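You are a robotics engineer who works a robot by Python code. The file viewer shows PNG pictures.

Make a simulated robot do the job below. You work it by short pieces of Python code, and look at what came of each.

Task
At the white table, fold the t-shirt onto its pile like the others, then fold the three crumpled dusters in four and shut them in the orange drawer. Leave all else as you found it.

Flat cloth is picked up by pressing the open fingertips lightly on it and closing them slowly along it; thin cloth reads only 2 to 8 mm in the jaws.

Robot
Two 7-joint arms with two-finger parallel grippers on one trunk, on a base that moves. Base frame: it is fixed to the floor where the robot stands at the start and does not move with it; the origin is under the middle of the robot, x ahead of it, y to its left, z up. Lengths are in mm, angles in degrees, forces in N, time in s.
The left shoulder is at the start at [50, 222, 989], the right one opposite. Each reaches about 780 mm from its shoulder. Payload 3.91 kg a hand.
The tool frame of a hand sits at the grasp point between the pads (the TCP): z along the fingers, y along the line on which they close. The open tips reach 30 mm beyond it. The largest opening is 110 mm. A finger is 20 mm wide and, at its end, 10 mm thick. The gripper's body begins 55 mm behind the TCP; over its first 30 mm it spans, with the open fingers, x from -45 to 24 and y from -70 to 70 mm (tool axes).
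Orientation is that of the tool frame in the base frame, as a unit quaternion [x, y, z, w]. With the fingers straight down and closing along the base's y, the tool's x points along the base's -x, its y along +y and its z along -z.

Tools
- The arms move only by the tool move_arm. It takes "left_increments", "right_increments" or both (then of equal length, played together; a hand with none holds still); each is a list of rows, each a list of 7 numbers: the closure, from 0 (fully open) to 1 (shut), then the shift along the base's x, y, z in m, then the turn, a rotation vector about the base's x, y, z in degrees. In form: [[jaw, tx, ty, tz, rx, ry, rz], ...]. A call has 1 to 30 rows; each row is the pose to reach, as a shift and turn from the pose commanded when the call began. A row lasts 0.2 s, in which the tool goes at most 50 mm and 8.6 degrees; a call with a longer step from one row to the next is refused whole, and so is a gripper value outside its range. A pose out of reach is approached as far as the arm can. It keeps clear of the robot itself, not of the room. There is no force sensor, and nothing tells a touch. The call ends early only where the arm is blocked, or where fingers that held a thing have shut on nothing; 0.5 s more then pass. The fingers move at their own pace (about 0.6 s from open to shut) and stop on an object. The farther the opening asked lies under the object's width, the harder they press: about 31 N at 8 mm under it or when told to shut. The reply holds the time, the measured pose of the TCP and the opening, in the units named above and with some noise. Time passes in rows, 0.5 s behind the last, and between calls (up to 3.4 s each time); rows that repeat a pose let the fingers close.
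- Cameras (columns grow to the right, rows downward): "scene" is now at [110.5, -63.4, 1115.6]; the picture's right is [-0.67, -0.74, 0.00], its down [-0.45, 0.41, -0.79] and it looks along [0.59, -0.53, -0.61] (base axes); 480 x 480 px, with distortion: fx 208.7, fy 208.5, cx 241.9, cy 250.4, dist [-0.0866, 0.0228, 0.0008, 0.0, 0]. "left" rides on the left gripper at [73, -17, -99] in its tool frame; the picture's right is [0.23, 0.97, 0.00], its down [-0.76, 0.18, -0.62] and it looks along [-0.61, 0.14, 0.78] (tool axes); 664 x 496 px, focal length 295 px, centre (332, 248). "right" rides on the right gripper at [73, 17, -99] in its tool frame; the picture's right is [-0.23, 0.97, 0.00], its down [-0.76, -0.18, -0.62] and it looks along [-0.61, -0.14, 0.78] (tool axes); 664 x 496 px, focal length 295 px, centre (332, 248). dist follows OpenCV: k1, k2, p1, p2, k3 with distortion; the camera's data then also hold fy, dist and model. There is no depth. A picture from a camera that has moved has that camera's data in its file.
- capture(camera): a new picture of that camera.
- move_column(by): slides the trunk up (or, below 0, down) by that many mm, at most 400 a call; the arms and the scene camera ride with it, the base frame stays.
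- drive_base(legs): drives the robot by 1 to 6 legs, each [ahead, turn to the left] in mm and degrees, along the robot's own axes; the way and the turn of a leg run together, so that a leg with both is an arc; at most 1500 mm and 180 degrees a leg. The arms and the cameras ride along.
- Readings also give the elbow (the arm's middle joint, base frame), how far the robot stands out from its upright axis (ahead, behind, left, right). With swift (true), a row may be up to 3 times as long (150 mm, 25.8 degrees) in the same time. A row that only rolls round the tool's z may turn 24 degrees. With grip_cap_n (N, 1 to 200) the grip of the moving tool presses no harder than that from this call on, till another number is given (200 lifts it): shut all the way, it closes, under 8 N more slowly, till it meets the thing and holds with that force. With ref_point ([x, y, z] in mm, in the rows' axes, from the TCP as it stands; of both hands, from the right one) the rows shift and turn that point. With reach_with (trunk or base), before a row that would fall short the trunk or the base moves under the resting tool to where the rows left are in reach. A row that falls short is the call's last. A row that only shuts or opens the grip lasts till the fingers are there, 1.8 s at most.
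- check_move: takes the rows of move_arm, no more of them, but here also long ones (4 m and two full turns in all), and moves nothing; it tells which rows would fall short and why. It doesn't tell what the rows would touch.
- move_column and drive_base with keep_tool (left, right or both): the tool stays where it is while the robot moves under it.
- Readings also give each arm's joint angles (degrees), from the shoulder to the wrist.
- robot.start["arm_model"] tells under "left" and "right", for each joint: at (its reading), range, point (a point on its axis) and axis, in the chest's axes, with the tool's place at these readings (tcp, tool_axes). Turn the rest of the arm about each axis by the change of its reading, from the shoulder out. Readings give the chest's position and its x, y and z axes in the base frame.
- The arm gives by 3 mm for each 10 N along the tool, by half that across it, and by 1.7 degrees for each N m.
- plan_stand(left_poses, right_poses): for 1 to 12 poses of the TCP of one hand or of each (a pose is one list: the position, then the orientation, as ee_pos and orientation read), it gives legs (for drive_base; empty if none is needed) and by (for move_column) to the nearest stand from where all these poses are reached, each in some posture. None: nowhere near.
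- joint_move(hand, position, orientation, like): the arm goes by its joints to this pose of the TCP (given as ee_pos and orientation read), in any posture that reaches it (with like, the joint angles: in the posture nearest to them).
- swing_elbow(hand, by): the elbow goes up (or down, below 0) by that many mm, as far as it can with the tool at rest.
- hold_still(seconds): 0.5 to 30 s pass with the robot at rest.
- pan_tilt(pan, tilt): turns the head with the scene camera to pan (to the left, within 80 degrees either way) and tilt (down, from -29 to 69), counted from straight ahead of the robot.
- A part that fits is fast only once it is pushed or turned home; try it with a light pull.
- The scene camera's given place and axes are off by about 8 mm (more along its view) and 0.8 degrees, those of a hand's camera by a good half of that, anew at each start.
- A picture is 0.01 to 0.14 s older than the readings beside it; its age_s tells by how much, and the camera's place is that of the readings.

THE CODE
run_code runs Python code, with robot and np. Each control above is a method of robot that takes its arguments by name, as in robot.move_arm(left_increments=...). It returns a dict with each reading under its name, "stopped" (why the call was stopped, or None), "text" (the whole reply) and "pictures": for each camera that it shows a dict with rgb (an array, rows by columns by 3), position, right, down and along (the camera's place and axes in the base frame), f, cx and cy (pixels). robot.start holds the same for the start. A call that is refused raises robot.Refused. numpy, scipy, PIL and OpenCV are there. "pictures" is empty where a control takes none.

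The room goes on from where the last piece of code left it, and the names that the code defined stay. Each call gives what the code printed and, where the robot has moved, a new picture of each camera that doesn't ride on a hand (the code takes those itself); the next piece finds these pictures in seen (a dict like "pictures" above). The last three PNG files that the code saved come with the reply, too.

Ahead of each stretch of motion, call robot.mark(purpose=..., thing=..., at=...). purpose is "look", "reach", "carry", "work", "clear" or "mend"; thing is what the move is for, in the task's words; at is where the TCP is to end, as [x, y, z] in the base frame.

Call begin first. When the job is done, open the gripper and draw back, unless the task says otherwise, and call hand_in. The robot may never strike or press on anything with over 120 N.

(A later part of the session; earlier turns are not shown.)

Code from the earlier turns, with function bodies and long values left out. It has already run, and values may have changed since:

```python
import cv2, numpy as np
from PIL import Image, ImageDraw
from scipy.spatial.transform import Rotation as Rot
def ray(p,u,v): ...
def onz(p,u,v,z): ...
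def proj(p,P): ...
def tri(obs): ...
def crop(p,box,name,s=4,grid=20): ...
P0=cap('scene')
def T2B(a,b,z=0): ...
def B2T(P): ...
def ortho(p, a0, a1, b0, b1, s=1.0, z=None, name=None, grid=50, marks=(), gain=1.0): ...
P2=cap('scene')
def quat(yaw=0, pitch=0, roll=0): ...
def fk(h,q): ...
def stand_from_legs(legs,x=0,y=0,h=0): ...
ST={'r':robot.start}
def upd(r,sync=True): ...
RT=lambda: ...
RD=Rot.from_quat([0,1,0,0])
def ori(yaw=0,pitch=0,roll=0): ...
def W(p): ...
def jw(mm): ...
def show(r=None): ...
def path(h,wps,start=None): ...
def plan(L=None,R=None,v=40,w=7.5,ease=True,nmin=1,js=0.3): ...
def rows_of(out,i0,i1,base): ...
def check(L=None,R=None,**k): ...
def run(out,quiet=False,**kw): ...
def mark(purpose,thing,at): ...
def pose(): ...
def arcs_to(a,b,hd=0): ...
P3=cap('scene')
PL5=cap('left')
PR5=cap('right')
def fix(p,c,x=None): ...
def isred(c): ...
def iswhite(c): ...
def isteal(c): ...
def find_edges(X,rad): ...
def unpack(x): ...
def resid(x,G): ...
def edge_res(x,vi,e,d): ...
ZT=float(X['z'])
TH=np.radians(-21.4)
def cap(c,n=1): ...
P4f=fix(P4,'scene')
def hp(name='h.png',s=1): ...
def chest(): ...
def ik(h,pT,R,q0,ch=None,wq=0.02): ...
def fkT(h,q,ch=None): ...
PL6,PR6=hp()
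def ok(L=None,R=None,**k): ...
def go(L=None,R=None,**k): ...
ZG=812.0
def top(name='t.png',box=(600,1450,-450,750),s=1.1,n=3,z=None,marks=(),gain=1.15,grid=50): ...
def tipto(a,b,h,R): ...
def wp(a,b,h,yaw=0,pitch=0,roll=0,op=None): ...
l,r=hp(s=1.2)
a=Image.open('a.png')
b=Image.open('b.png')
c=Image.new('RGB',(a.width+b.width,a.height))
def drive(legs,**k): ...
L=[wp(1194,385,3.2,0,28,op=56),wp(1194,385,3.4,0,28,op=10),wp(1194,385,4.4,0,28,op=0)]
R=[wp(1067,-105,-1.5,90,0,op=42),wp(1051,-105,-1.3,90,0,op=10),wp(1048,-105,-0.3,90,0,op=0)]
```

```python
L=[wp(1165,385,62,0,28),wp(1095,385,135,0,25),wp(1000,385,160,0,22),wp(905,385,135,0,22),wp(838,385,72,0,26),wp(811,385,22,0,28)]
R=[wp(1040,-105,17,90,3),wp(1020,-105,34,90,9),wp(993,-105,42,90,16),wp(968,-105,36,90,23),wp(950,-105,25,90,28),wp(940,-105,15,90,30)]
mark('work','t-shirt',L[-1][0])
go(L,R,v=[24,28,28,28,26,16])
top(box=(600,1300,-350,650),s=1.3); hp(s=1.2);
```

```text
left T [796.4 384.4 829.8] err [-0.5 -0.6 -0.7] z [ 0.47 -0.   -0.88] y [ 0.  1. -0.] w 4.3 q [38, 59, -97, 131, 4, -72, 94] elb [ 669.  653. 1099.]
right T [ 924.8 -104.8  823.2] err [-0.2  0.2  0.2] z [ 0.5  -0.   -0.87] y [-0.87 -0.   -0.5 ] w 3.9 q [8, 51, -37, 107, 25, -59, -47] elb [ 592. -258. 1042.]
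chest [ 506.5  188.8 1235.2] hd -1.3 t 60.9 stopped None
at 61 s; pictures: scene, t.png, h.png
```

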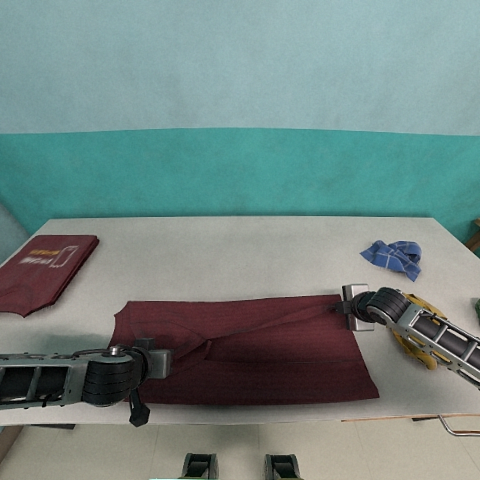

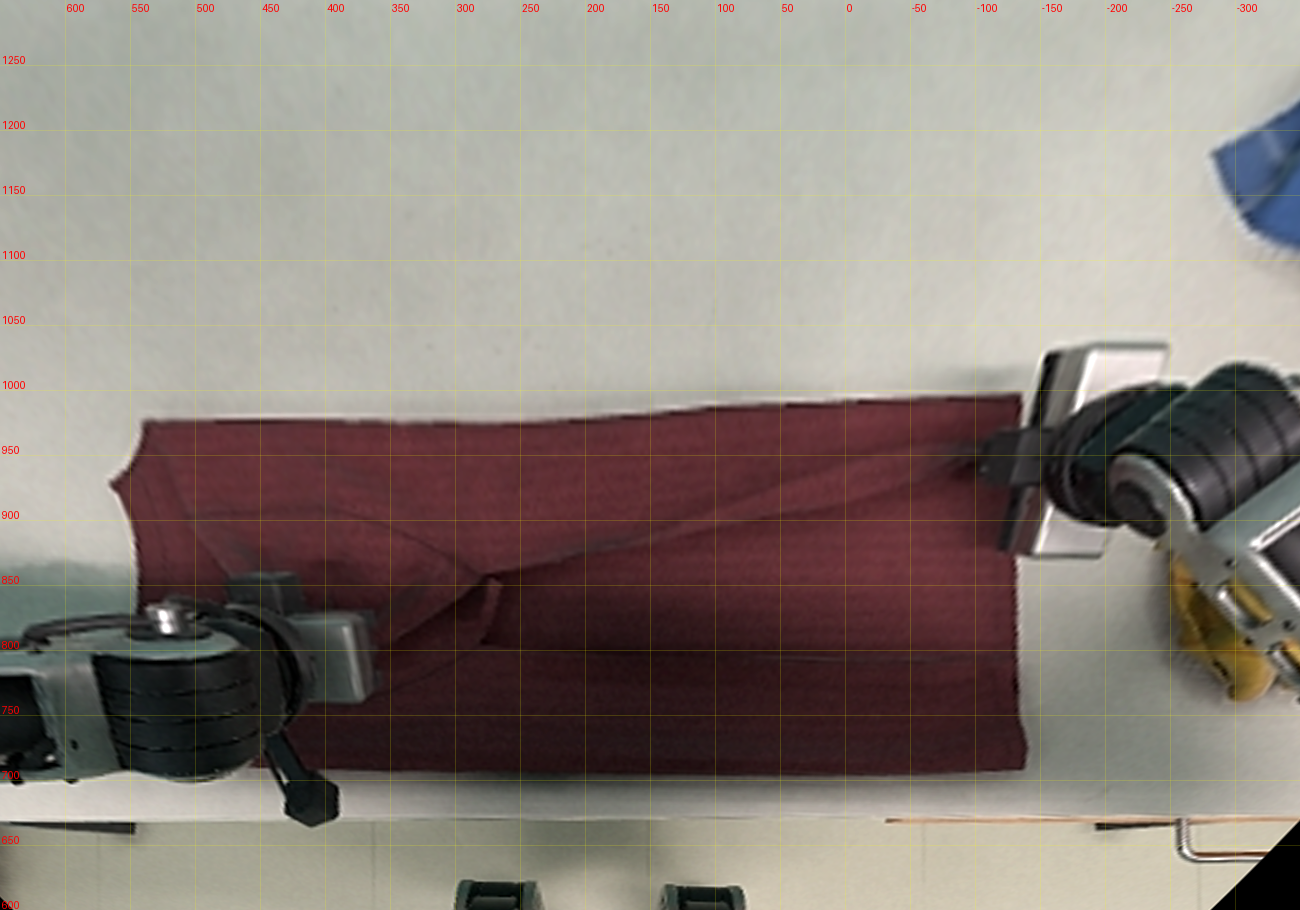

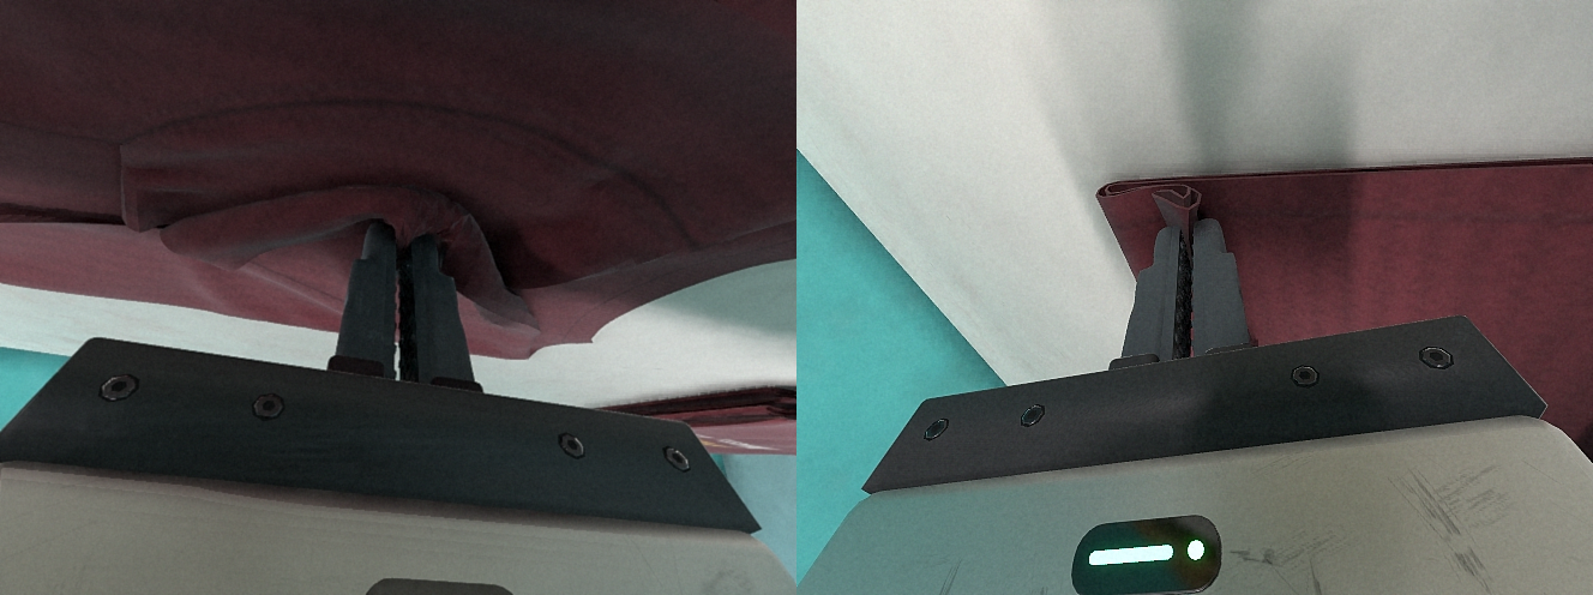

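```python
L=[wp(811,385,28,0,20,op=26)]
R=[wp(924,-105,21,90,14,op=30)]
mark('clear','t-shirt',L[-1][0])
go(L,R,v=8,js=0.1)
top(box=(600,1100,-250,650),s=1.4); hp(s=1.2);
```

```text
left T [799.7 384.3 838.3] err [-1.  -0.7  0.1] z [ 0.34 -0.   -0.94] y [-0.  1. -0.] w 26.5 q [42, 59, -94, 131, 20, -72, 87] elb [ 680.  653. 1109.]
right T [ 917.  -105.   832.5] err [ 0.3 -0.   0.4] z [ 0.24  0.   -0.97] y [-0.97  0.   -0.24] w 30.0 q [18, 49, -39, 104, 41, -75, -54] elb [ 626. -253. 1047.]
chest [ 506.4  188.8 1235.2] hd -1.3 t 62.7 stopped None
at 63 s; pictures: scene, t.png, h.png
```

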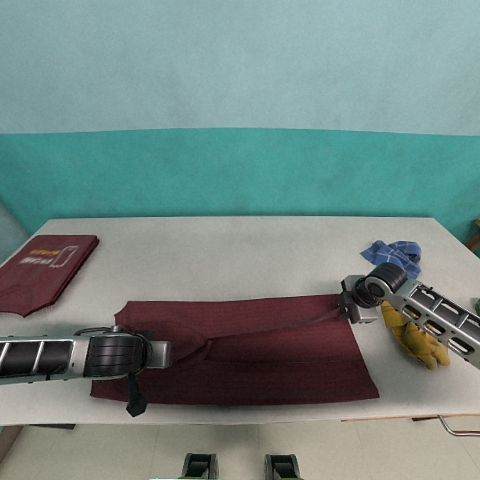

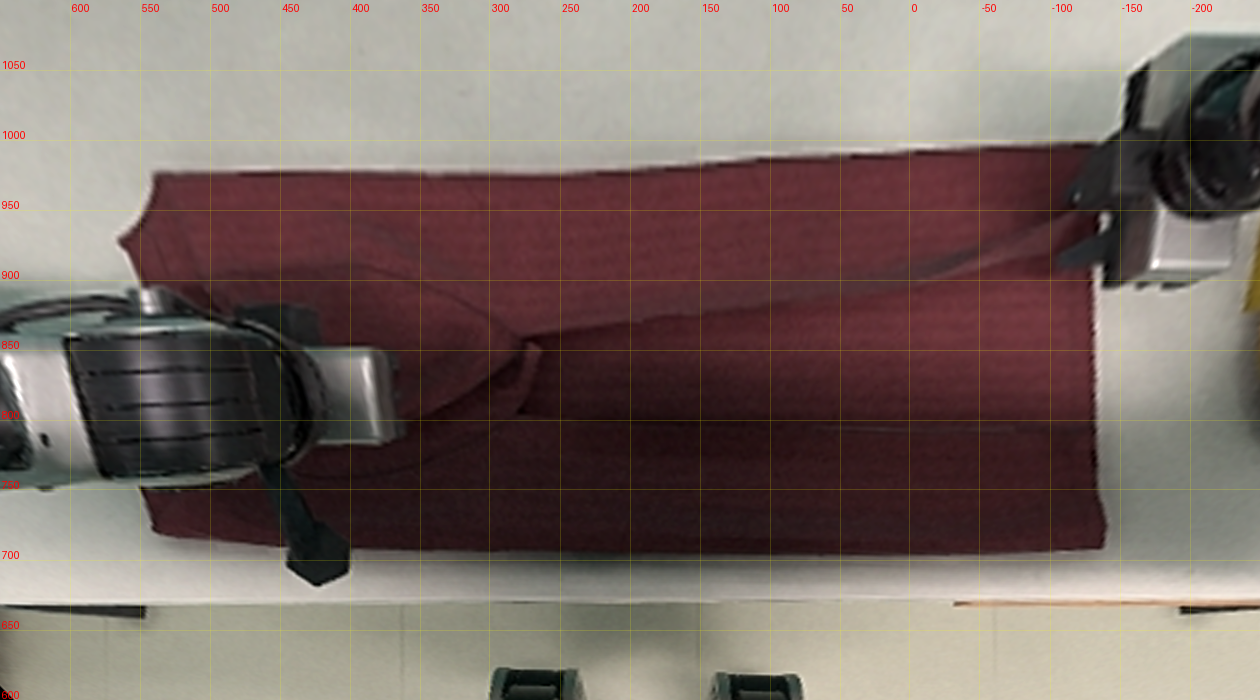

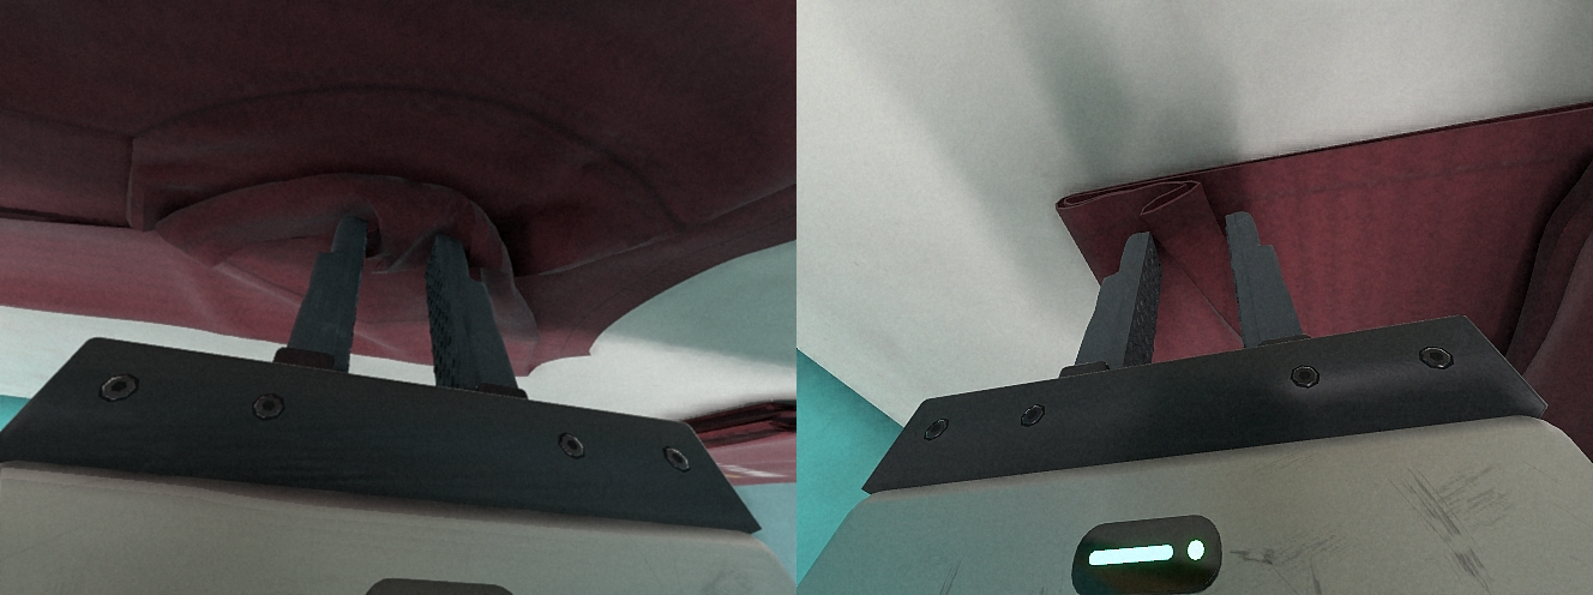

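```python
L=[wp(822,385,21,0,12,op=20),wp(750,385,16,0,5,op=20),wp(745,388,55,0,5,op=30)]
R=[wp(940,-107,10,90,0),wp(868,-107,8.5,90,0),wp(855,-105,55,90,0)]
mark('work','t-shirt',L[1][0])
go(L,R,v=[10,14,25])
top(box=(600,1100,-250,650),s=1.4); hp(s=1.2);
```

```text
left T [741.5 388.  866.6] err [-0.8  0.  -0.3] z [ 0.09  0.   -1.  ] y [-0.  1.  0.] w 30.4 q [46, 63, -93, 139, 38, -78, 84] elb [ 676.  663. 1127.]
right T [ 854.9 -104.9  866.8] err [-0.1  0.1 -0.2] z [ 0.  0. -1.] y [-1.  0.  0.] w 30.0 q [18, 54, -38, 112, 54, -90, -52] elb [ 620. -272. 1067.]
chest [ 506.4  188.8 1234.7] hd -1.3 t 65.6 stopped None
at 66 s; pictures: scene, t.png, h.png
```

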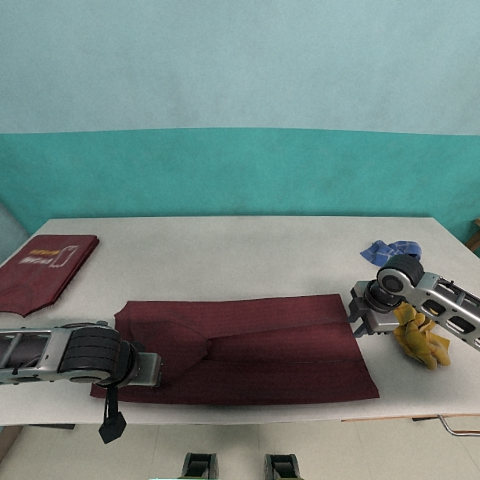

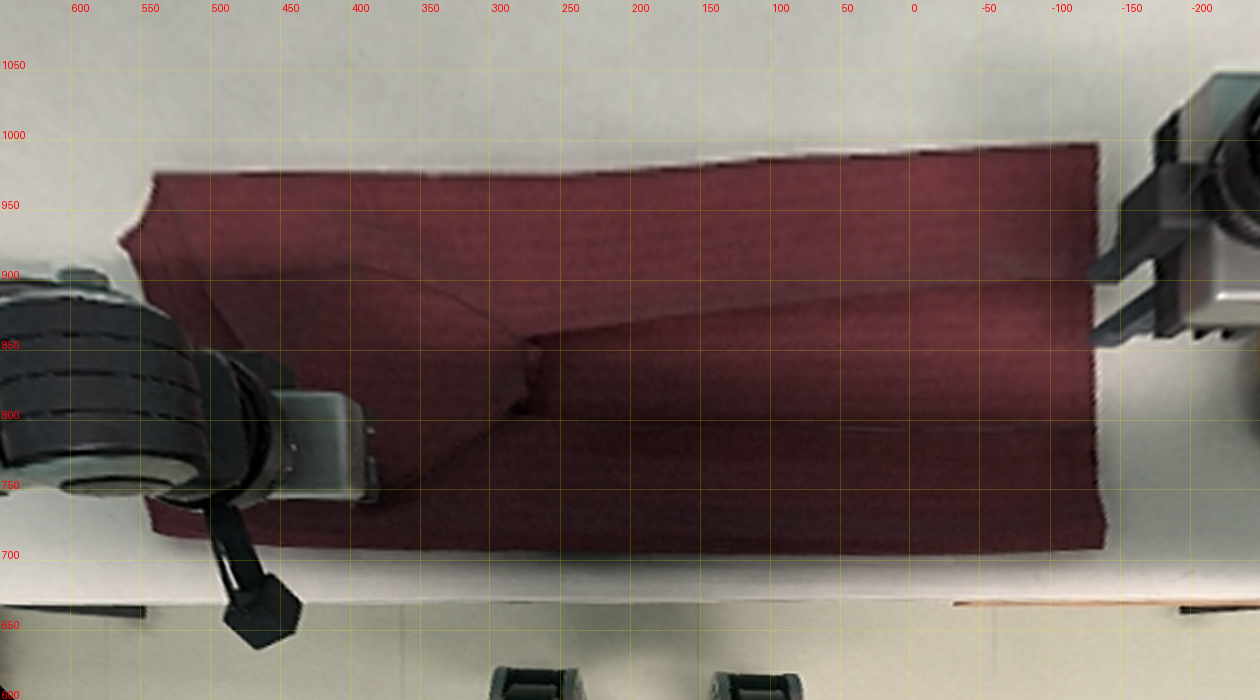

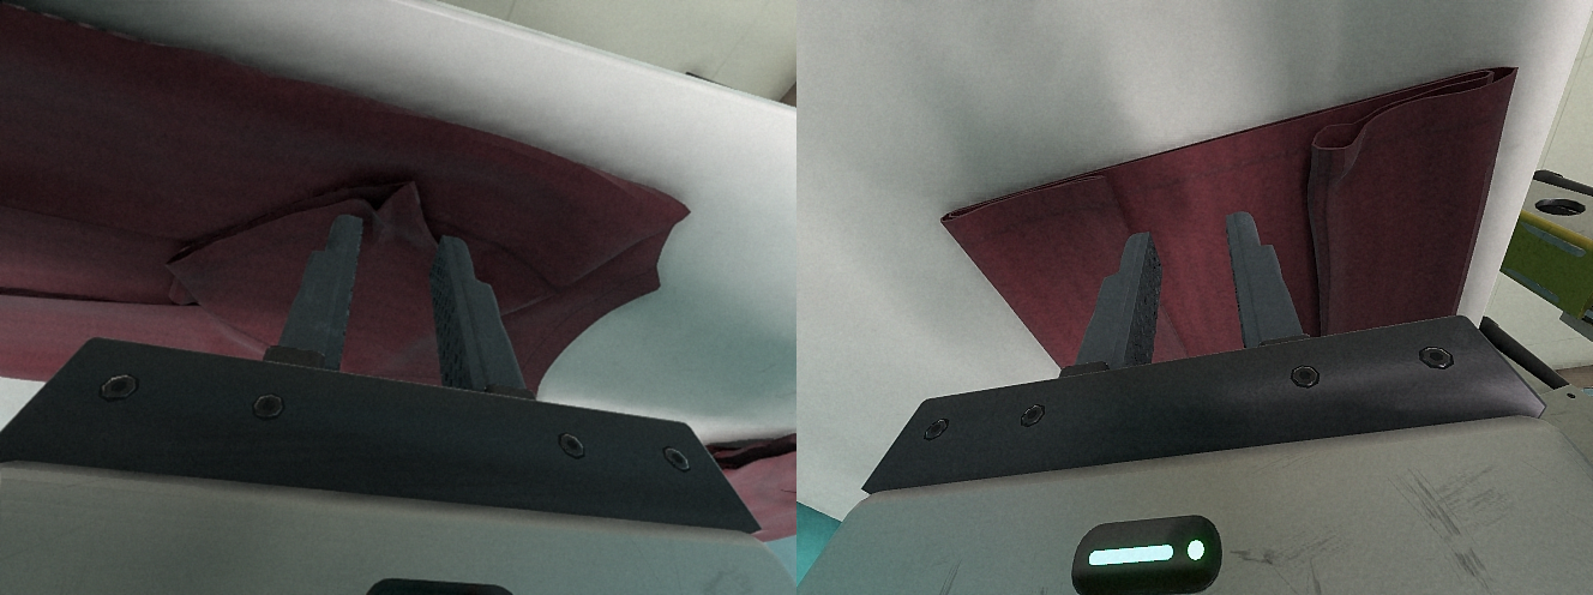

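```python
p=cap('scene',4); PS1=p
ortho(p,820,1350,700,1120,2,z=ZT+25,name='a.png',gain=1.4)
def orid(az,lean,flip=False,tw=0):
    "fingers lean by 'lean' toward table azimuth az (0=+a, 90=+b); closing line level and across it; camera under/behind"
    return RT()*Rot.from_euler('z',az,degrees=True)*Rot.from_euler('y',-lean,degrees=True)*Rot.from_euler('z',tw+(180 if flip else 0),degrees=True)*RD
def wr(a,b,h,R,op=None): return (tipto(a,b,h,R),R,op)
def ch_at(a=None,b=None,z=None,hd=None):
    c,A=chest(); cT=B2T(c); h0=np.degrees(np.arctan2(A[1,0],A[0,0])-TH)
    return W([cT[0] if a is None else a,cT[1] if b is None else b,cT[2] if z is None else z]),Rot.from_euler('z',np.degrees(TH)+(h0 if hd is None else hd),degrees=True).as_matrix()
def sim(h,wps,ch=None,q=None):
    q=np.array(ST['r'][h+'_joint angles']) if q is None else q
    for w_ in wps:
        q,e=ik(h,w_[0],w_[1],q,ch); pts=fkT(h,q,ch)[2]
        print(h,np.round(w_[0]),q.round().astype(int),'err',round(e,1),'elb',pts[3].round(),'wr',pts[5].round())
    return q
RLh=orid(-45,35)
ch=ch_at(z=1135)
sim('left',[wr(850,200,60,orid(-25,20)),wr(966,-100,8,RLh),wr(960,200,200,RLh),wr(950,480,25,RLh)],ch)
sim('right',[wr(738,-103,5,ori(0)),wr(738,50,150,ori(0)),wr(738,200,200,ori(0,0,15)),wr(738,350,150,ori(0,0,30)),wr(738,460,25,ori(0,0,35))],ch);
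```

```text
left [841. 204. 870.] [ 65  26 -87 127  48 -92  74] err 0.0 elb [ 815.  517. 1020.] wr [ 782.  232. 1049.]
left [954. -88. 815.] [ 63 -23 -90  51  42 -53  41] err 5.2 elb [ 795.  270. 1013.] wr [875.  -4. 969.]
left [ 948.  212. 1007.] [ 78  36 -71 119  66 -77  37] err 0.0 elb [ 813.  563. 1089.] wr [ 871.  289. 1162.]
left [938. 492. 832.] [ 56  80 -82 110  87 -34 -20] err 0.0 elb [ 628.  698. 1098.] wr [861. 569. 987.]
right [ 738. -103.  817.] [ -18   35    4  140   39 -115   26] err 0.0 elb [ 491. -207.  899.] wr [ 738. -103. 1007.]
right [738.  50. 962.] [  64   37  -60  144   90 -115  100] err 9.2 elb [ 773. -207. 1034.] wr [ 751.   56. 1152.]
right [ 738.  192. 1011.] [  70   12  -61  134   86 -108  114] err 0.0 elb [ 831.  -85. 1045.] wr [ 738.  143. 1195.]
right [738. 335. 958.] [ 63  -2 -75 119  61 -87 110] err 0.0 elb [ 818.  -10. 1004.] wr [ 738.  240. 1123.]
right [738. 443. 832.] [ 51 -13 -90  91  45 -64 101] err 0.0 elb [775.  49. 955.] wr [738. 334. 987.]
at 66 s; pictures: a.png
```

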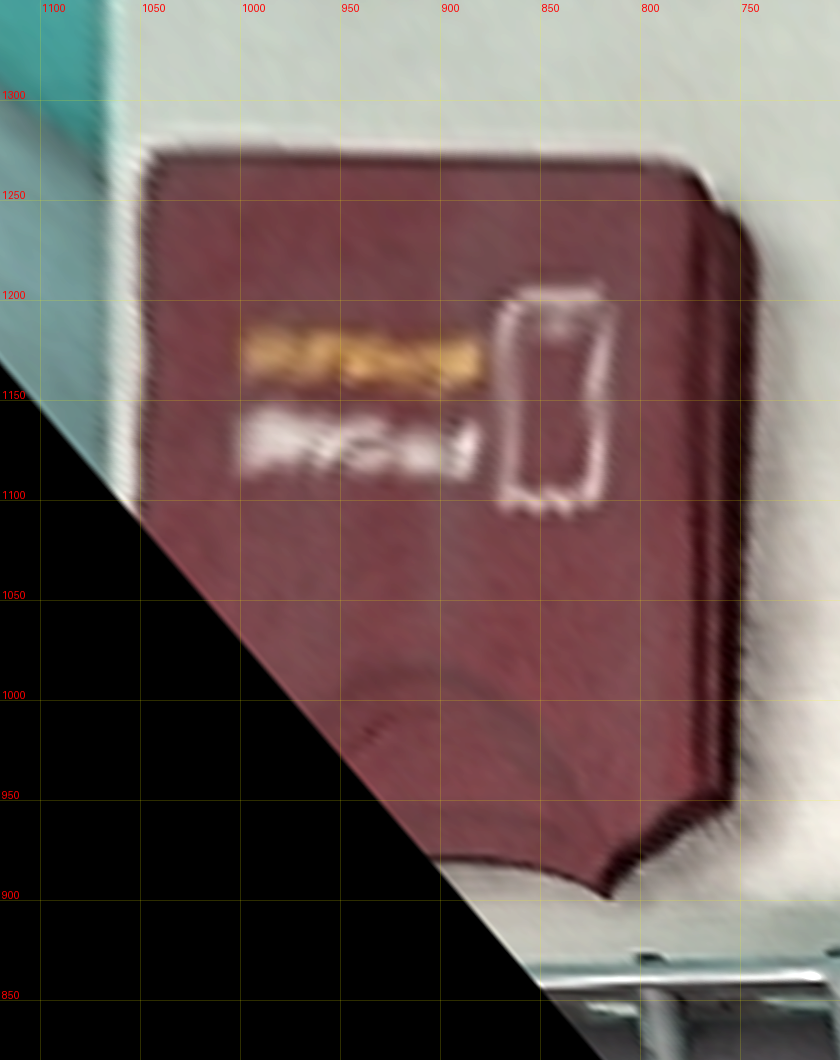

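```python
P2f=fix(P2,'scene');P3f=fix(P3,'scene')
print('wall foot',B2T(onz(P2f,[28,80,130,160],[268,205,143,108],0)).round())
print('leg FL',B2T(onz(P2f,135,175,0)).round(),'leg FR',B2T(onz(fix(P0,'scene'),315,312,0)).round())
print('wheels from left cam, z=60',B2T(onz(fix(PL5,'left'),[178,250],[70,88],60)).round(),' right',B2T(onz(fix(PR5,'right'),[418,482],[105,88],60)).round())
ortho(P4f,-300,1600,-1300,1600,0.42,z=0,name='a.png',grid=100)
ortho(P2f,-300,1600,-1300,1600,0.42,z=0,name='b.png',grid=100)
for zt,hd,a0 in [(1200,-20,460),(1200,-25,450)]:
    ch=ch_at(a=a0,b=200,z=zt,hd=hd); print('---',zt,hd)
    sim('left',[wr(850,200,60,orid(-25,20)),wr(966,-100,8,RLh),wr(960,200,200,RLh),wr(950,480,25,RLh)],ch)
    sim('right',[wr(738,-103,5,ori(0)),wr(738,50,150,ori(0)),wr(738,200,200,ori(0,0,15)),wr(738,350,150,ori(0,0,30)),wr(738,460,25,ori(0,0,35))],ch);
```

```text
wall foot [[ -79. 1281.    0.]
 [ 380. 1261.    0.]
 [ 956. 1266.    0.]
 [1380. 1269.    0.]]
leg FL [ 713. 1054.    0.] leg FR [ 713. -744.    0.]
wheels from left cam, z=60 [[301. 370.  60.]
 [516. 365.  60.]]  right [[497.  24.  60.]
 [298.  25.  60.]]
--- 1200 -20
left [841. 204. 870.] [ 56  46 -88 127  38 -82  79] err 0.0 elb [ 825.  516. 1077.] wr [ 782.  232. 1049.]
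left [954. -88. 815.] [ 61  -6 -90  49  39 -47  48] err 0.0 elb [ 807.  255. 1058.] wr [877. -11. 970.]
left [ 948.  212. 1007.] [ 74  61 -80 125  58 -64  43] err 0.0 elb [ 816.  573. 1158.] wr [ 871.  289. 1162.]
left [938. 492. 832.] [  60   93 -106  104  104  -12  -33] err 0.1 elb [ 686.  672. 1193.] wr [861. 569. 987.]
right [ 738. -103.  817.] [  14   27  -30  109   32 -106   17] err 0.0 elb [ 466. -174.  944.] wr [ 738. -103. 1007.]
right [738.  50. 962.] [  54   21  -65  122   65 -115   68] err 0.0 elb [ 622. -188. 1038.] wr [ 738.   50. 1152.]
right [ 738.  192. 1011.] [  55   -1  -64  114   66 -111   80] err 0.0 elb [ 672.  -88. 1035.] wr [ 738.  143. 1195.]
right [738. 335. 958.] [ 45 -14 -74  98  53 -88  77] err 0.0 elb [ 656.  -10. 1004.] wr [ 738.  240. 1123.]
right [738. 443. 832.] [ 37 -23 -90  70  49 -56  69] err 14.6 elb [627.  46. 987.] wr [730. 316. 982.]
--- 1200 -25
left [841. 204. 870.] [ 55  52 -87 129  38 -81  81] err 0.0 elb [ 831.  514. 1088.] wr [ 782.  232. 1049.]
left [954. -88. 815.] [ 61   2 -90  55  38 -48  51] err 0.0 elb [ 822.  259. 1058.] wr [877. -11. 970.]
left [ 948.  212. 1007.] [ 73  68 -79 127  59 -63  44] err 0.0 elb [ 815.  572. 1167.] wr [ 871.  289. 1162.]
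left [938. 492. 832.] [  87  101 -132  104  107  -14  -39] err 0.1 elb [ 677.  665. 1188.] wr [861. 569. 987.]
right [ 738. -103.  817.] [  21   22  -35  103   30 -106   14] err 0.0 elb [ 463. -161.  943.] wr [ 738. -103. 1007.]
right [738.  50. 962.] [  55   14  -66  115   63 -115   62] err 0.0 elb [ 600. -176. 1039.] wr [ 738.   50. 1152.]
right [ 738.  192. 1011.] [  55   -6  -64  108   65 -111   74] err 0.0 elb [ 645.  -81. 1038.] wr [ 738.  143. 1195.]
right [738. 335. 958.] [ 45 -19 -74  93  54 -88  71] err 0.0 elb [ 629.   -2. 1008.] wr [ 738.  240. 1123.]
right [738. 443. 832.] [ 34 -23 -90  70  48 -54  63] err 31.0 elb [593.  37. 979.] wr [717. 298. 975.]
at 66 s; pictures: a.png, b.png
```

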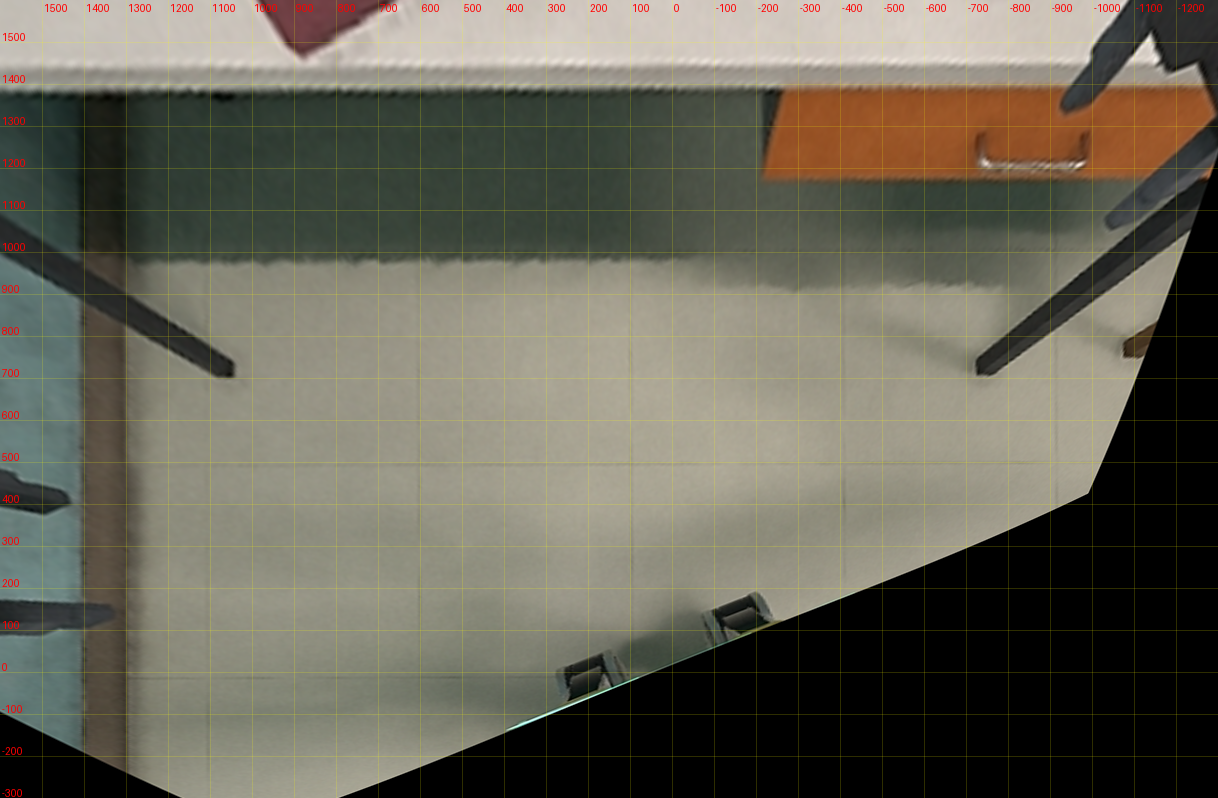

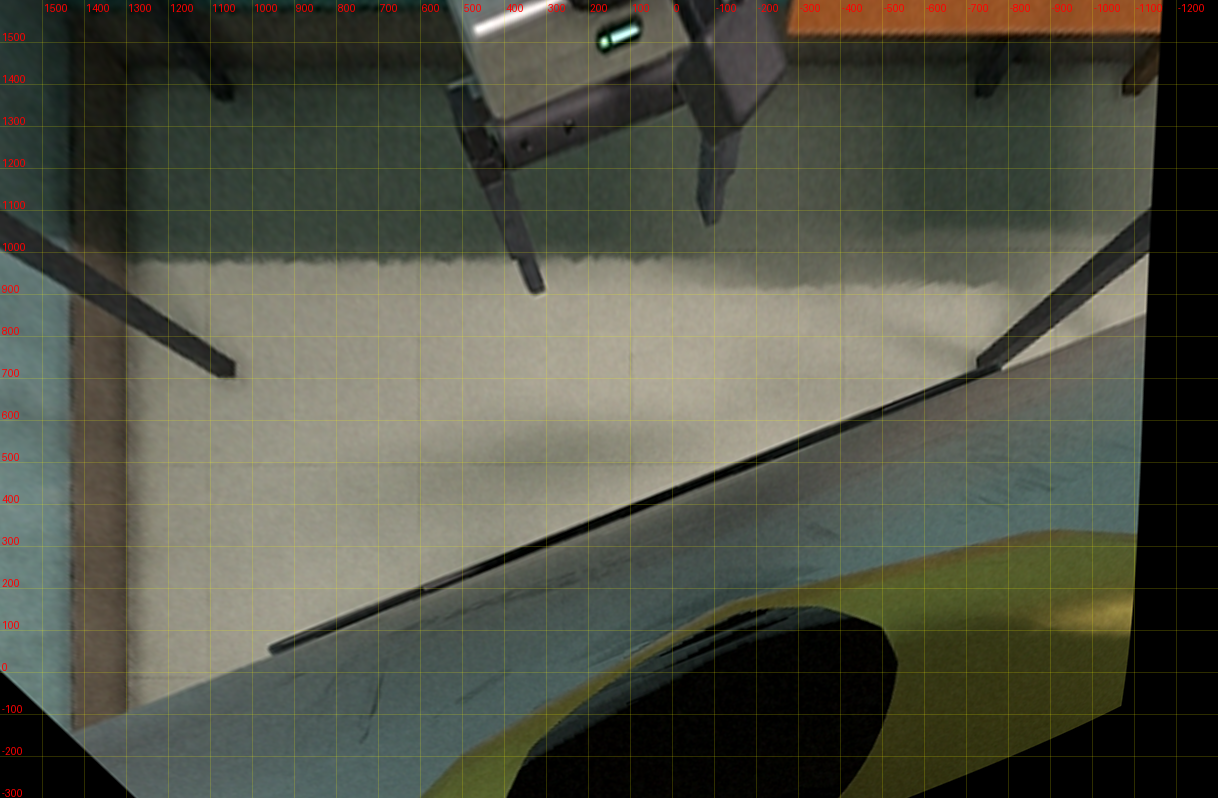

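```python
mark('reach','t-shirt',[960,-95,ZG+10])
drive([[-40,-20]])
L=[wr(850,170,110,orid(-25,20),50),wr(955,-85,45,RLh,50),wr(972,-107,20,RLh,50)]
R=[wr(738,-150,75,ori(45),44),wr(738,-110,40,ori(5),44),wr(738,-103,16,ori(0),44)]
try:
    ok(L,R,v=[40,40,15]); print('fine')
except Exception as e: print(e)
top(box=(600,1100,-250,650),s=1.4);
```

```text
left T [749.9 357.8 866.6] err [0. 0. 0.] z [ 0.09 -0.01 -1.  ] y [0.13 0.99 0.  ] w 30.4 q [46, 63, -93, 139, 38, -78, 84] elb [ 719.  640. 1126.]
right T [ 800.6 -145.4  866.9] err [0. 0. 0.] z [ 0.  0. -1.] y [-0.99  0.13 -0.  ] w 30.0 q [18, 55, -38, 112, 54, -90, -52] elb [ 546. -281. 1067.]
chest [ 491.9  189.9 1234.7] hd -8.5 t 69.0 stopped stopped in leg 1: the robot was blocked (the scanner: something stands in the base's way); the commanded pose is now the measured one
Traceback (most recent call last):
  File "code28", line 3, in <module>
    drive([[-40,-20]])
    ~~~~~^^^^^^^^^^^^^
  File "code22", line 4, in drive
    if r['stopped']: raise RuntimeError(r['stopped'])
                     ^^^^^^^^^^^^^^^^^^^^^^^^^^^^^^^^
RuntimeError: stopped in leg 1: the robot was blocked (the scanner: something stands in the base's way); the commanded pose is now the measured one
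at 69 s; pictures: scene
```

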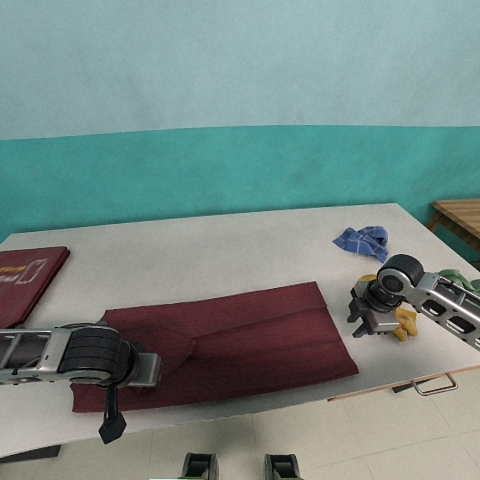

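```python
print(ST['r']['text'])
l,r=hp(s=1.2)
crop(PR5,(330,40,664,400),'a.png',3,0)
crop(PL6,(0,0,330,400),'b.png',3,0)
```

```text
time_s: 69.0
left_ee_pos: [828.7, 59.5, 866.6]
left_orientation: [0.247, 0.968, -0.01, 0.043]
left_width: 30.4
left_joint angles: [45.5, 62.9, -93.4, 139.0, 38.3, -78.2, 83.9]
left_elbow: [903.0, 333.0, 1126.0]
right_ee_pos: [692.3, -427.5, 866.9]
right_orientation: [-0.51, 0.86, 0.0, 0.001]
right_width: 30.0
right_joint angles: [18.5, 54.6, -37.6, 112.5, 53.7, -90.4, -51.5]
right_elbow: [406.0, -461.0, 1067.0]
trunk travel left (down, up): [-477.0, 6.0]
robot x, y, heading: [522.9, -4.2, -30.1]
stands out: [410.0, 290.0, 540.0, 530.0]
chest position: [527.3, -2.7, 1234.7]
chest axes: [[0.8668, -0.4987, 0.0], [0.4987, 0.8668, 0.0], [0.0, 0.0, 1.0]]
head pan, tilt: [0.1, 45.0]
stopped in leg 1: the robot was blocked (the scanner: something stands in the base's way); the commanded pose is now the measured one
at 69 s; pictures: h.png, a.png, b.png
```

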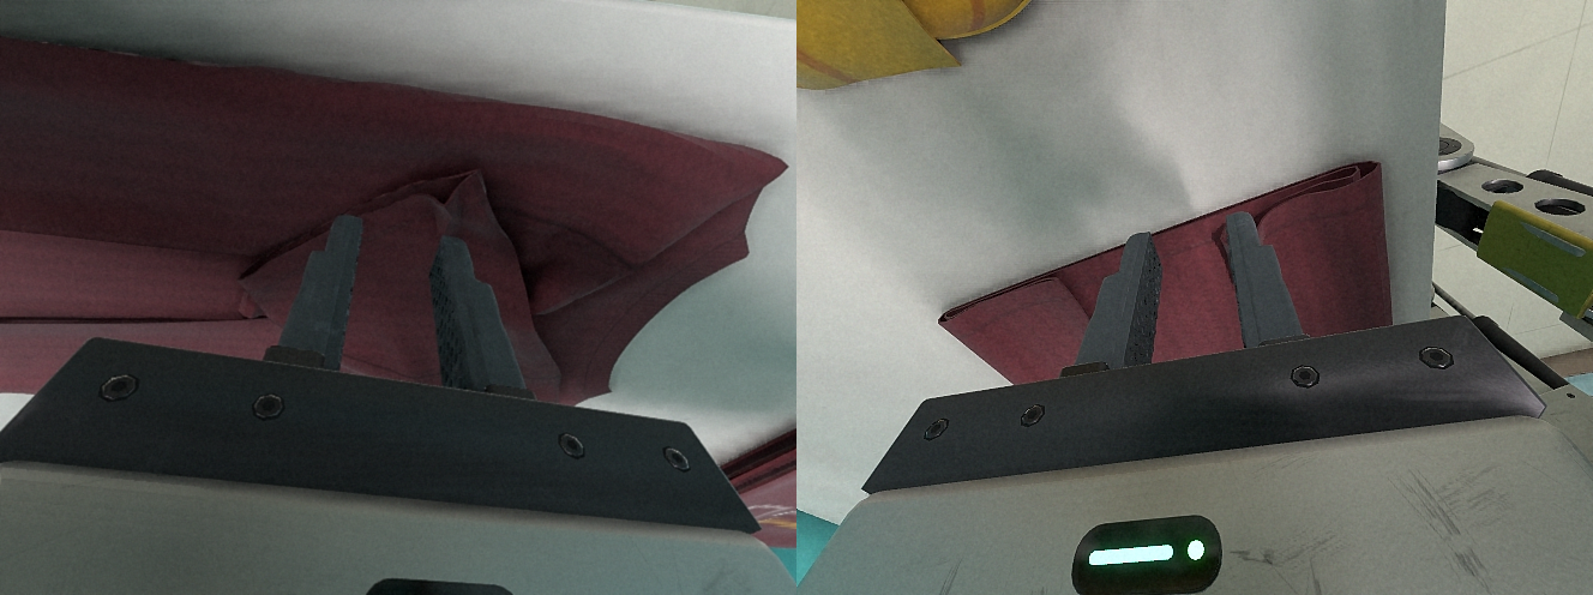

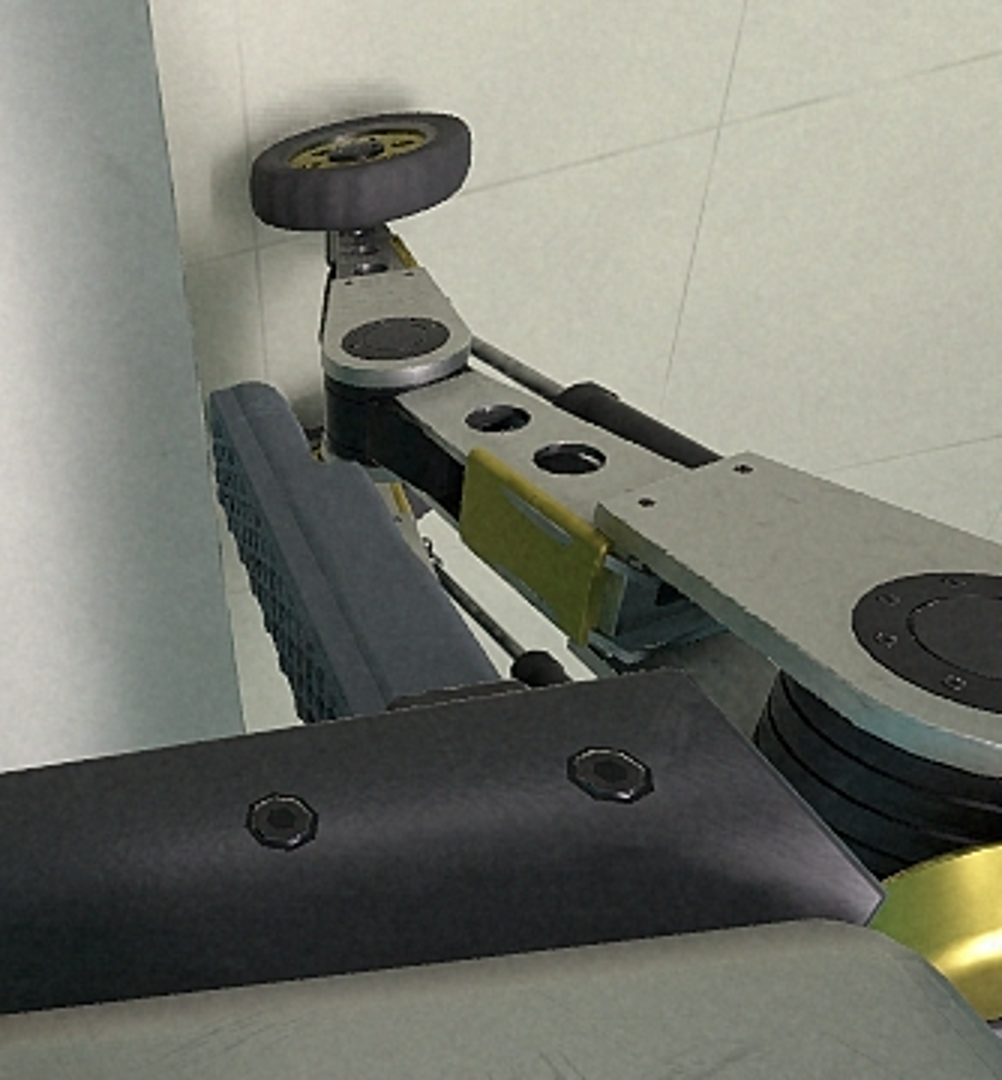

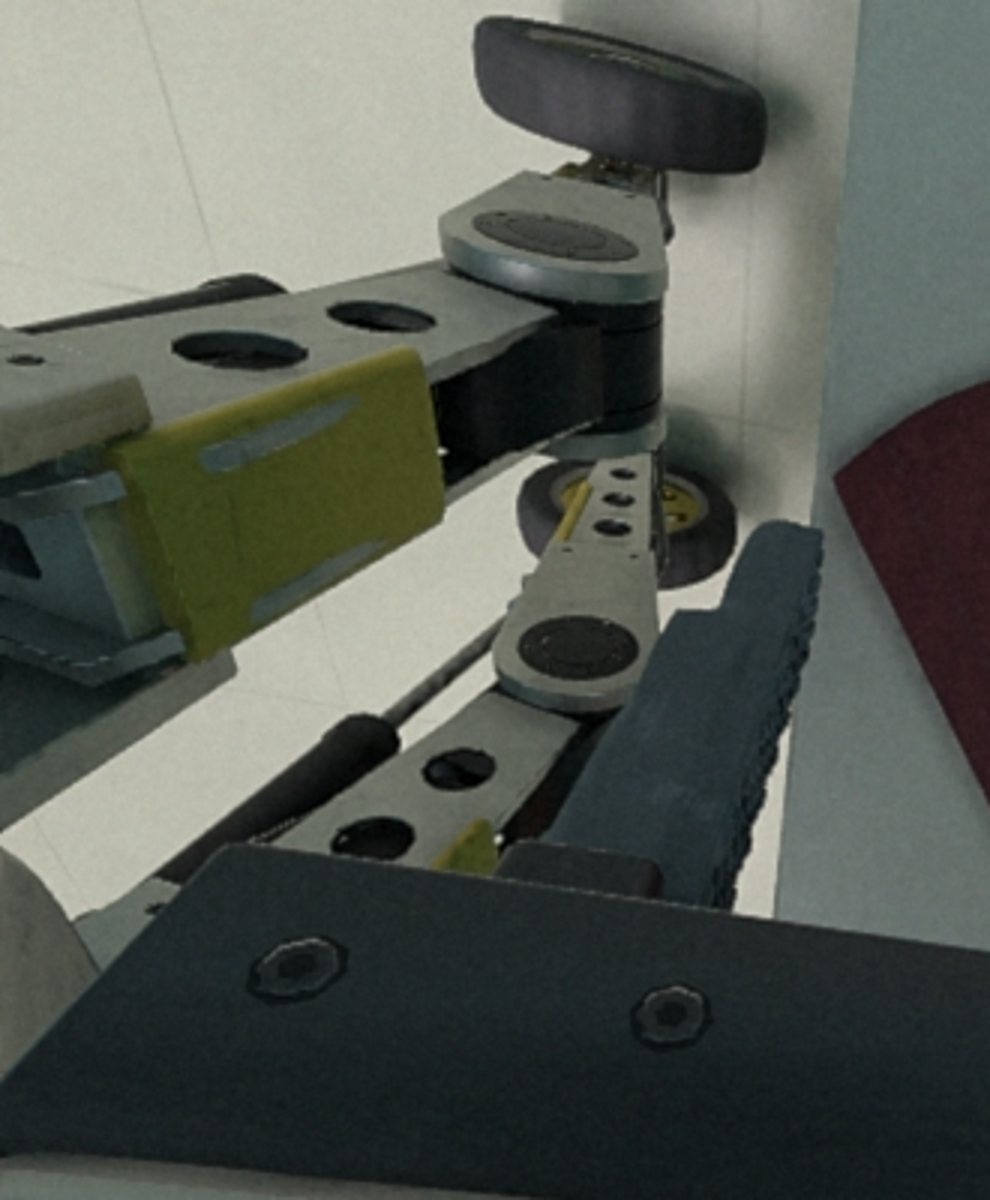

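```python
c5=np.array([478.0,17.2,0]); A5=Rot.from_euler('z',-22.6,degrees=True).as_matrix()
def rel(p,mir=False):
    M=np.diag([1,-1 if mir else 1,1])@A5.T; q=dict(p)
    q['position']=M@(np.array(p['position'])-c5)
    for k in('right','down','along'): q[k]=M@np.array(p[k])
    return q
a=rel(fix(PR5,'right'),True); b=rel(fix(PL5,'left')); c=rel(PL6)
print('knee cap',tri([(a,461.7,152.7),(b,199,135),(c,185,78)]))
print('hip cap',tri([(a,652,247),(b,2,222)]))
print('wheel',tri([(a,449,90),(b,211,72)]))
crop(PL5,(0,40,330,400),'a.png',3,20)
```

```text
knee cap (array([ 67.05, 168.25, 492.93]), [array([0.79, 0.81]), array([ 0.18, -1.06]), array([0.94, 0.44])])
hip cap (array([-75.19, 119.65, 790.52]), [array([-3.6 , -0.68]), array([-3.95,  0.61])])
wheel (array([ 17.38, 233.38, 245.66]), [array([1.2, 0.1]), array([ 1.25, -0.1 ])])
at 69 s; pictures: a.png
```

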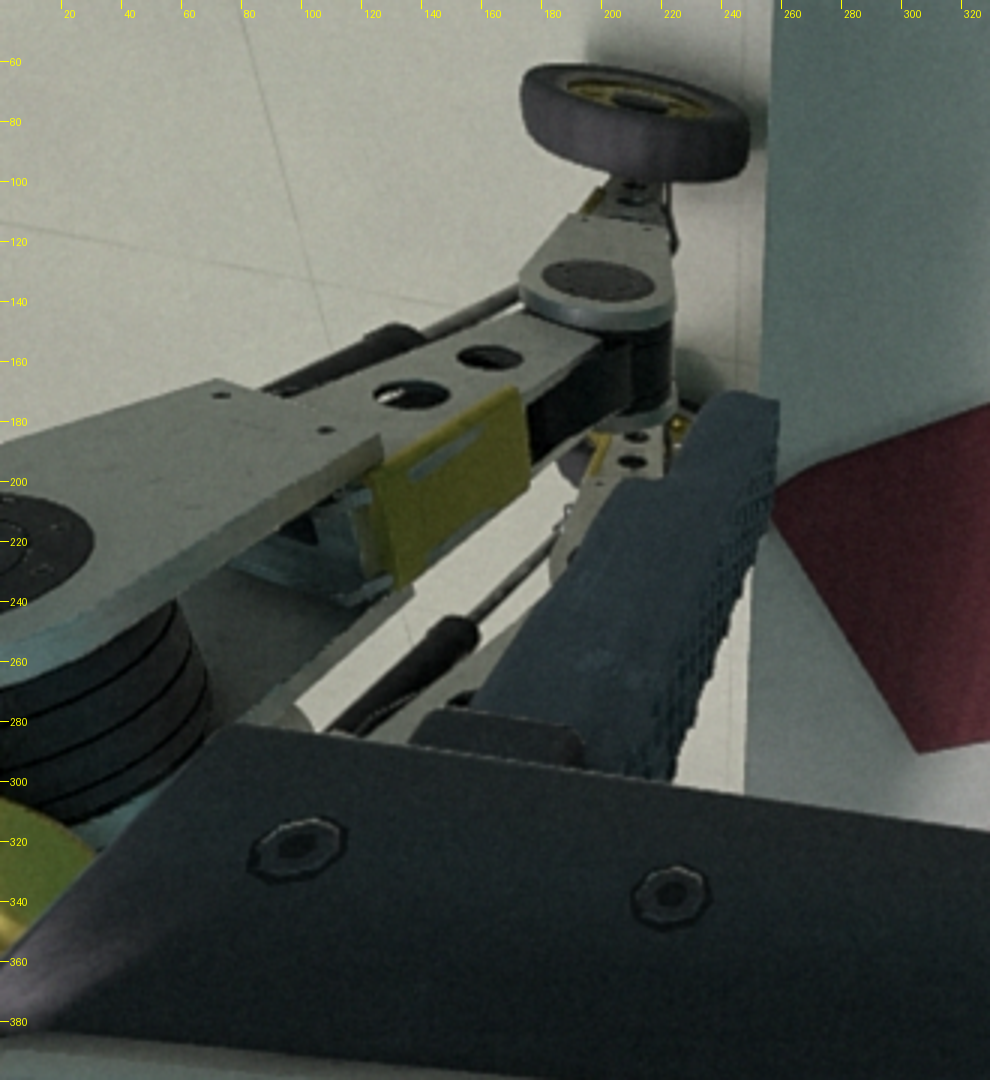

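```python
ch=ch_at(a=437,b=198,z=1170,hd=-21)
sim('left',[wr(850,200,60,orid(-25,20)),wr(972,-107,6,RLh),wr(950,170,200,RLh)],ch)
sim('right',[wr(738,-103,0,ori(0)),wr(738,30,140,ori(0)),wr(738,170,200,ori(0,0,12))],ch)
ch=ch_at(a=437,b=198,z=1170,hd=17)
sim('left',[wr(950,170,200,RLh),wr(945,477,25,RLh)],ch)
sim('right',[wr(738,170,200,ori(0,0,12)),wr(738,463,25,ori(0,0,15))],ch)
mark('reach','t-shirt',[960,-95,ZG+10])
drive([[-55,0],[0,-12.5]])
top(box=(600,1100,-250,650),s=1.4);
```

```text
left [841. 204. 870.] [ 60  49 -85 128  45 -83  76] err 0.0 elb [ 811.  518. 1067.] wr [ 782.  232. 1049.]
left [960. -95. 813.] [ 64  -6 -88  46  45 -47  42] err 0.0 elb [ 794.  246. 1044.] wr [883. -18. 968.]
left [ 938.  182. 1007.] [ 77  56 -76 121  62 -70  43] err 0.0 elb [ 815.  543. 1133.] wr [ 861.  259. 1162.]
right [ 738. -103.  812.] [  21   24  -32  107   33 -110   17] err 0.0 elb [ 471. -173.  919.] wr [ 738. -103. 1002.]
right [738.  30. 952.] [  58   21  -63  117   68 -115   63] err 0.0 elb [ 603. -198. 1027.] wr [ 738.   30. 1142.]
right [ 738.  164. 1011.] [  62   -1  -61  110   72 -113   77] err 0.0 elb [ 660. -103. 1038.] wr [ 738.  124. 1197.]
left [ 938.  182. 1007.] [ 77   1 -76  81  66 -68  16] err 0.0 elb [ 703.  495. 1109.] wr [ 861.  259. 1162.]
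left [933. 489. 832.] [ 55  35 -68  73  82 -53 -35] err 0.0 elb [ 579.  636. 1032.] wr [856. 566. 987.]
right [ 738.  164. 1011.] [  51   37  -42  142   82 -115  106] err 0.0 elb [ 790. -103. 1027.] wr [ 738.  124. 1197.]
right [738. 455. 836.] [ 50  -7 -76  81  46 -84  96] err 0.0 elb [753. 120. 987.] wr [ 738.  406. 1020.]
left T [727.9 307.6 866.6] err [0. 0. 0.] z [ 0.08 -0.03 -1.  ] y [0.33 0.94 0.  ] w 30.4 q [46, 63, -93, 139, 38, -78, 84] elb [ 757.  589. 1127.]
right T [ 670.3 -195.5  866.6] err [0. 0. 0.] z [ 0.  0. -1.] y [-0.94  0.33  0.  ] w 30.0 q [18, 55, -38, 112, 54, -90, -52] elb [ 393. -274. 1067.]
chest [ 440.   197.7 1234.7] hd -20.7 t 71.2 stopped None
at 71 s; pictures: scene, t.png
```

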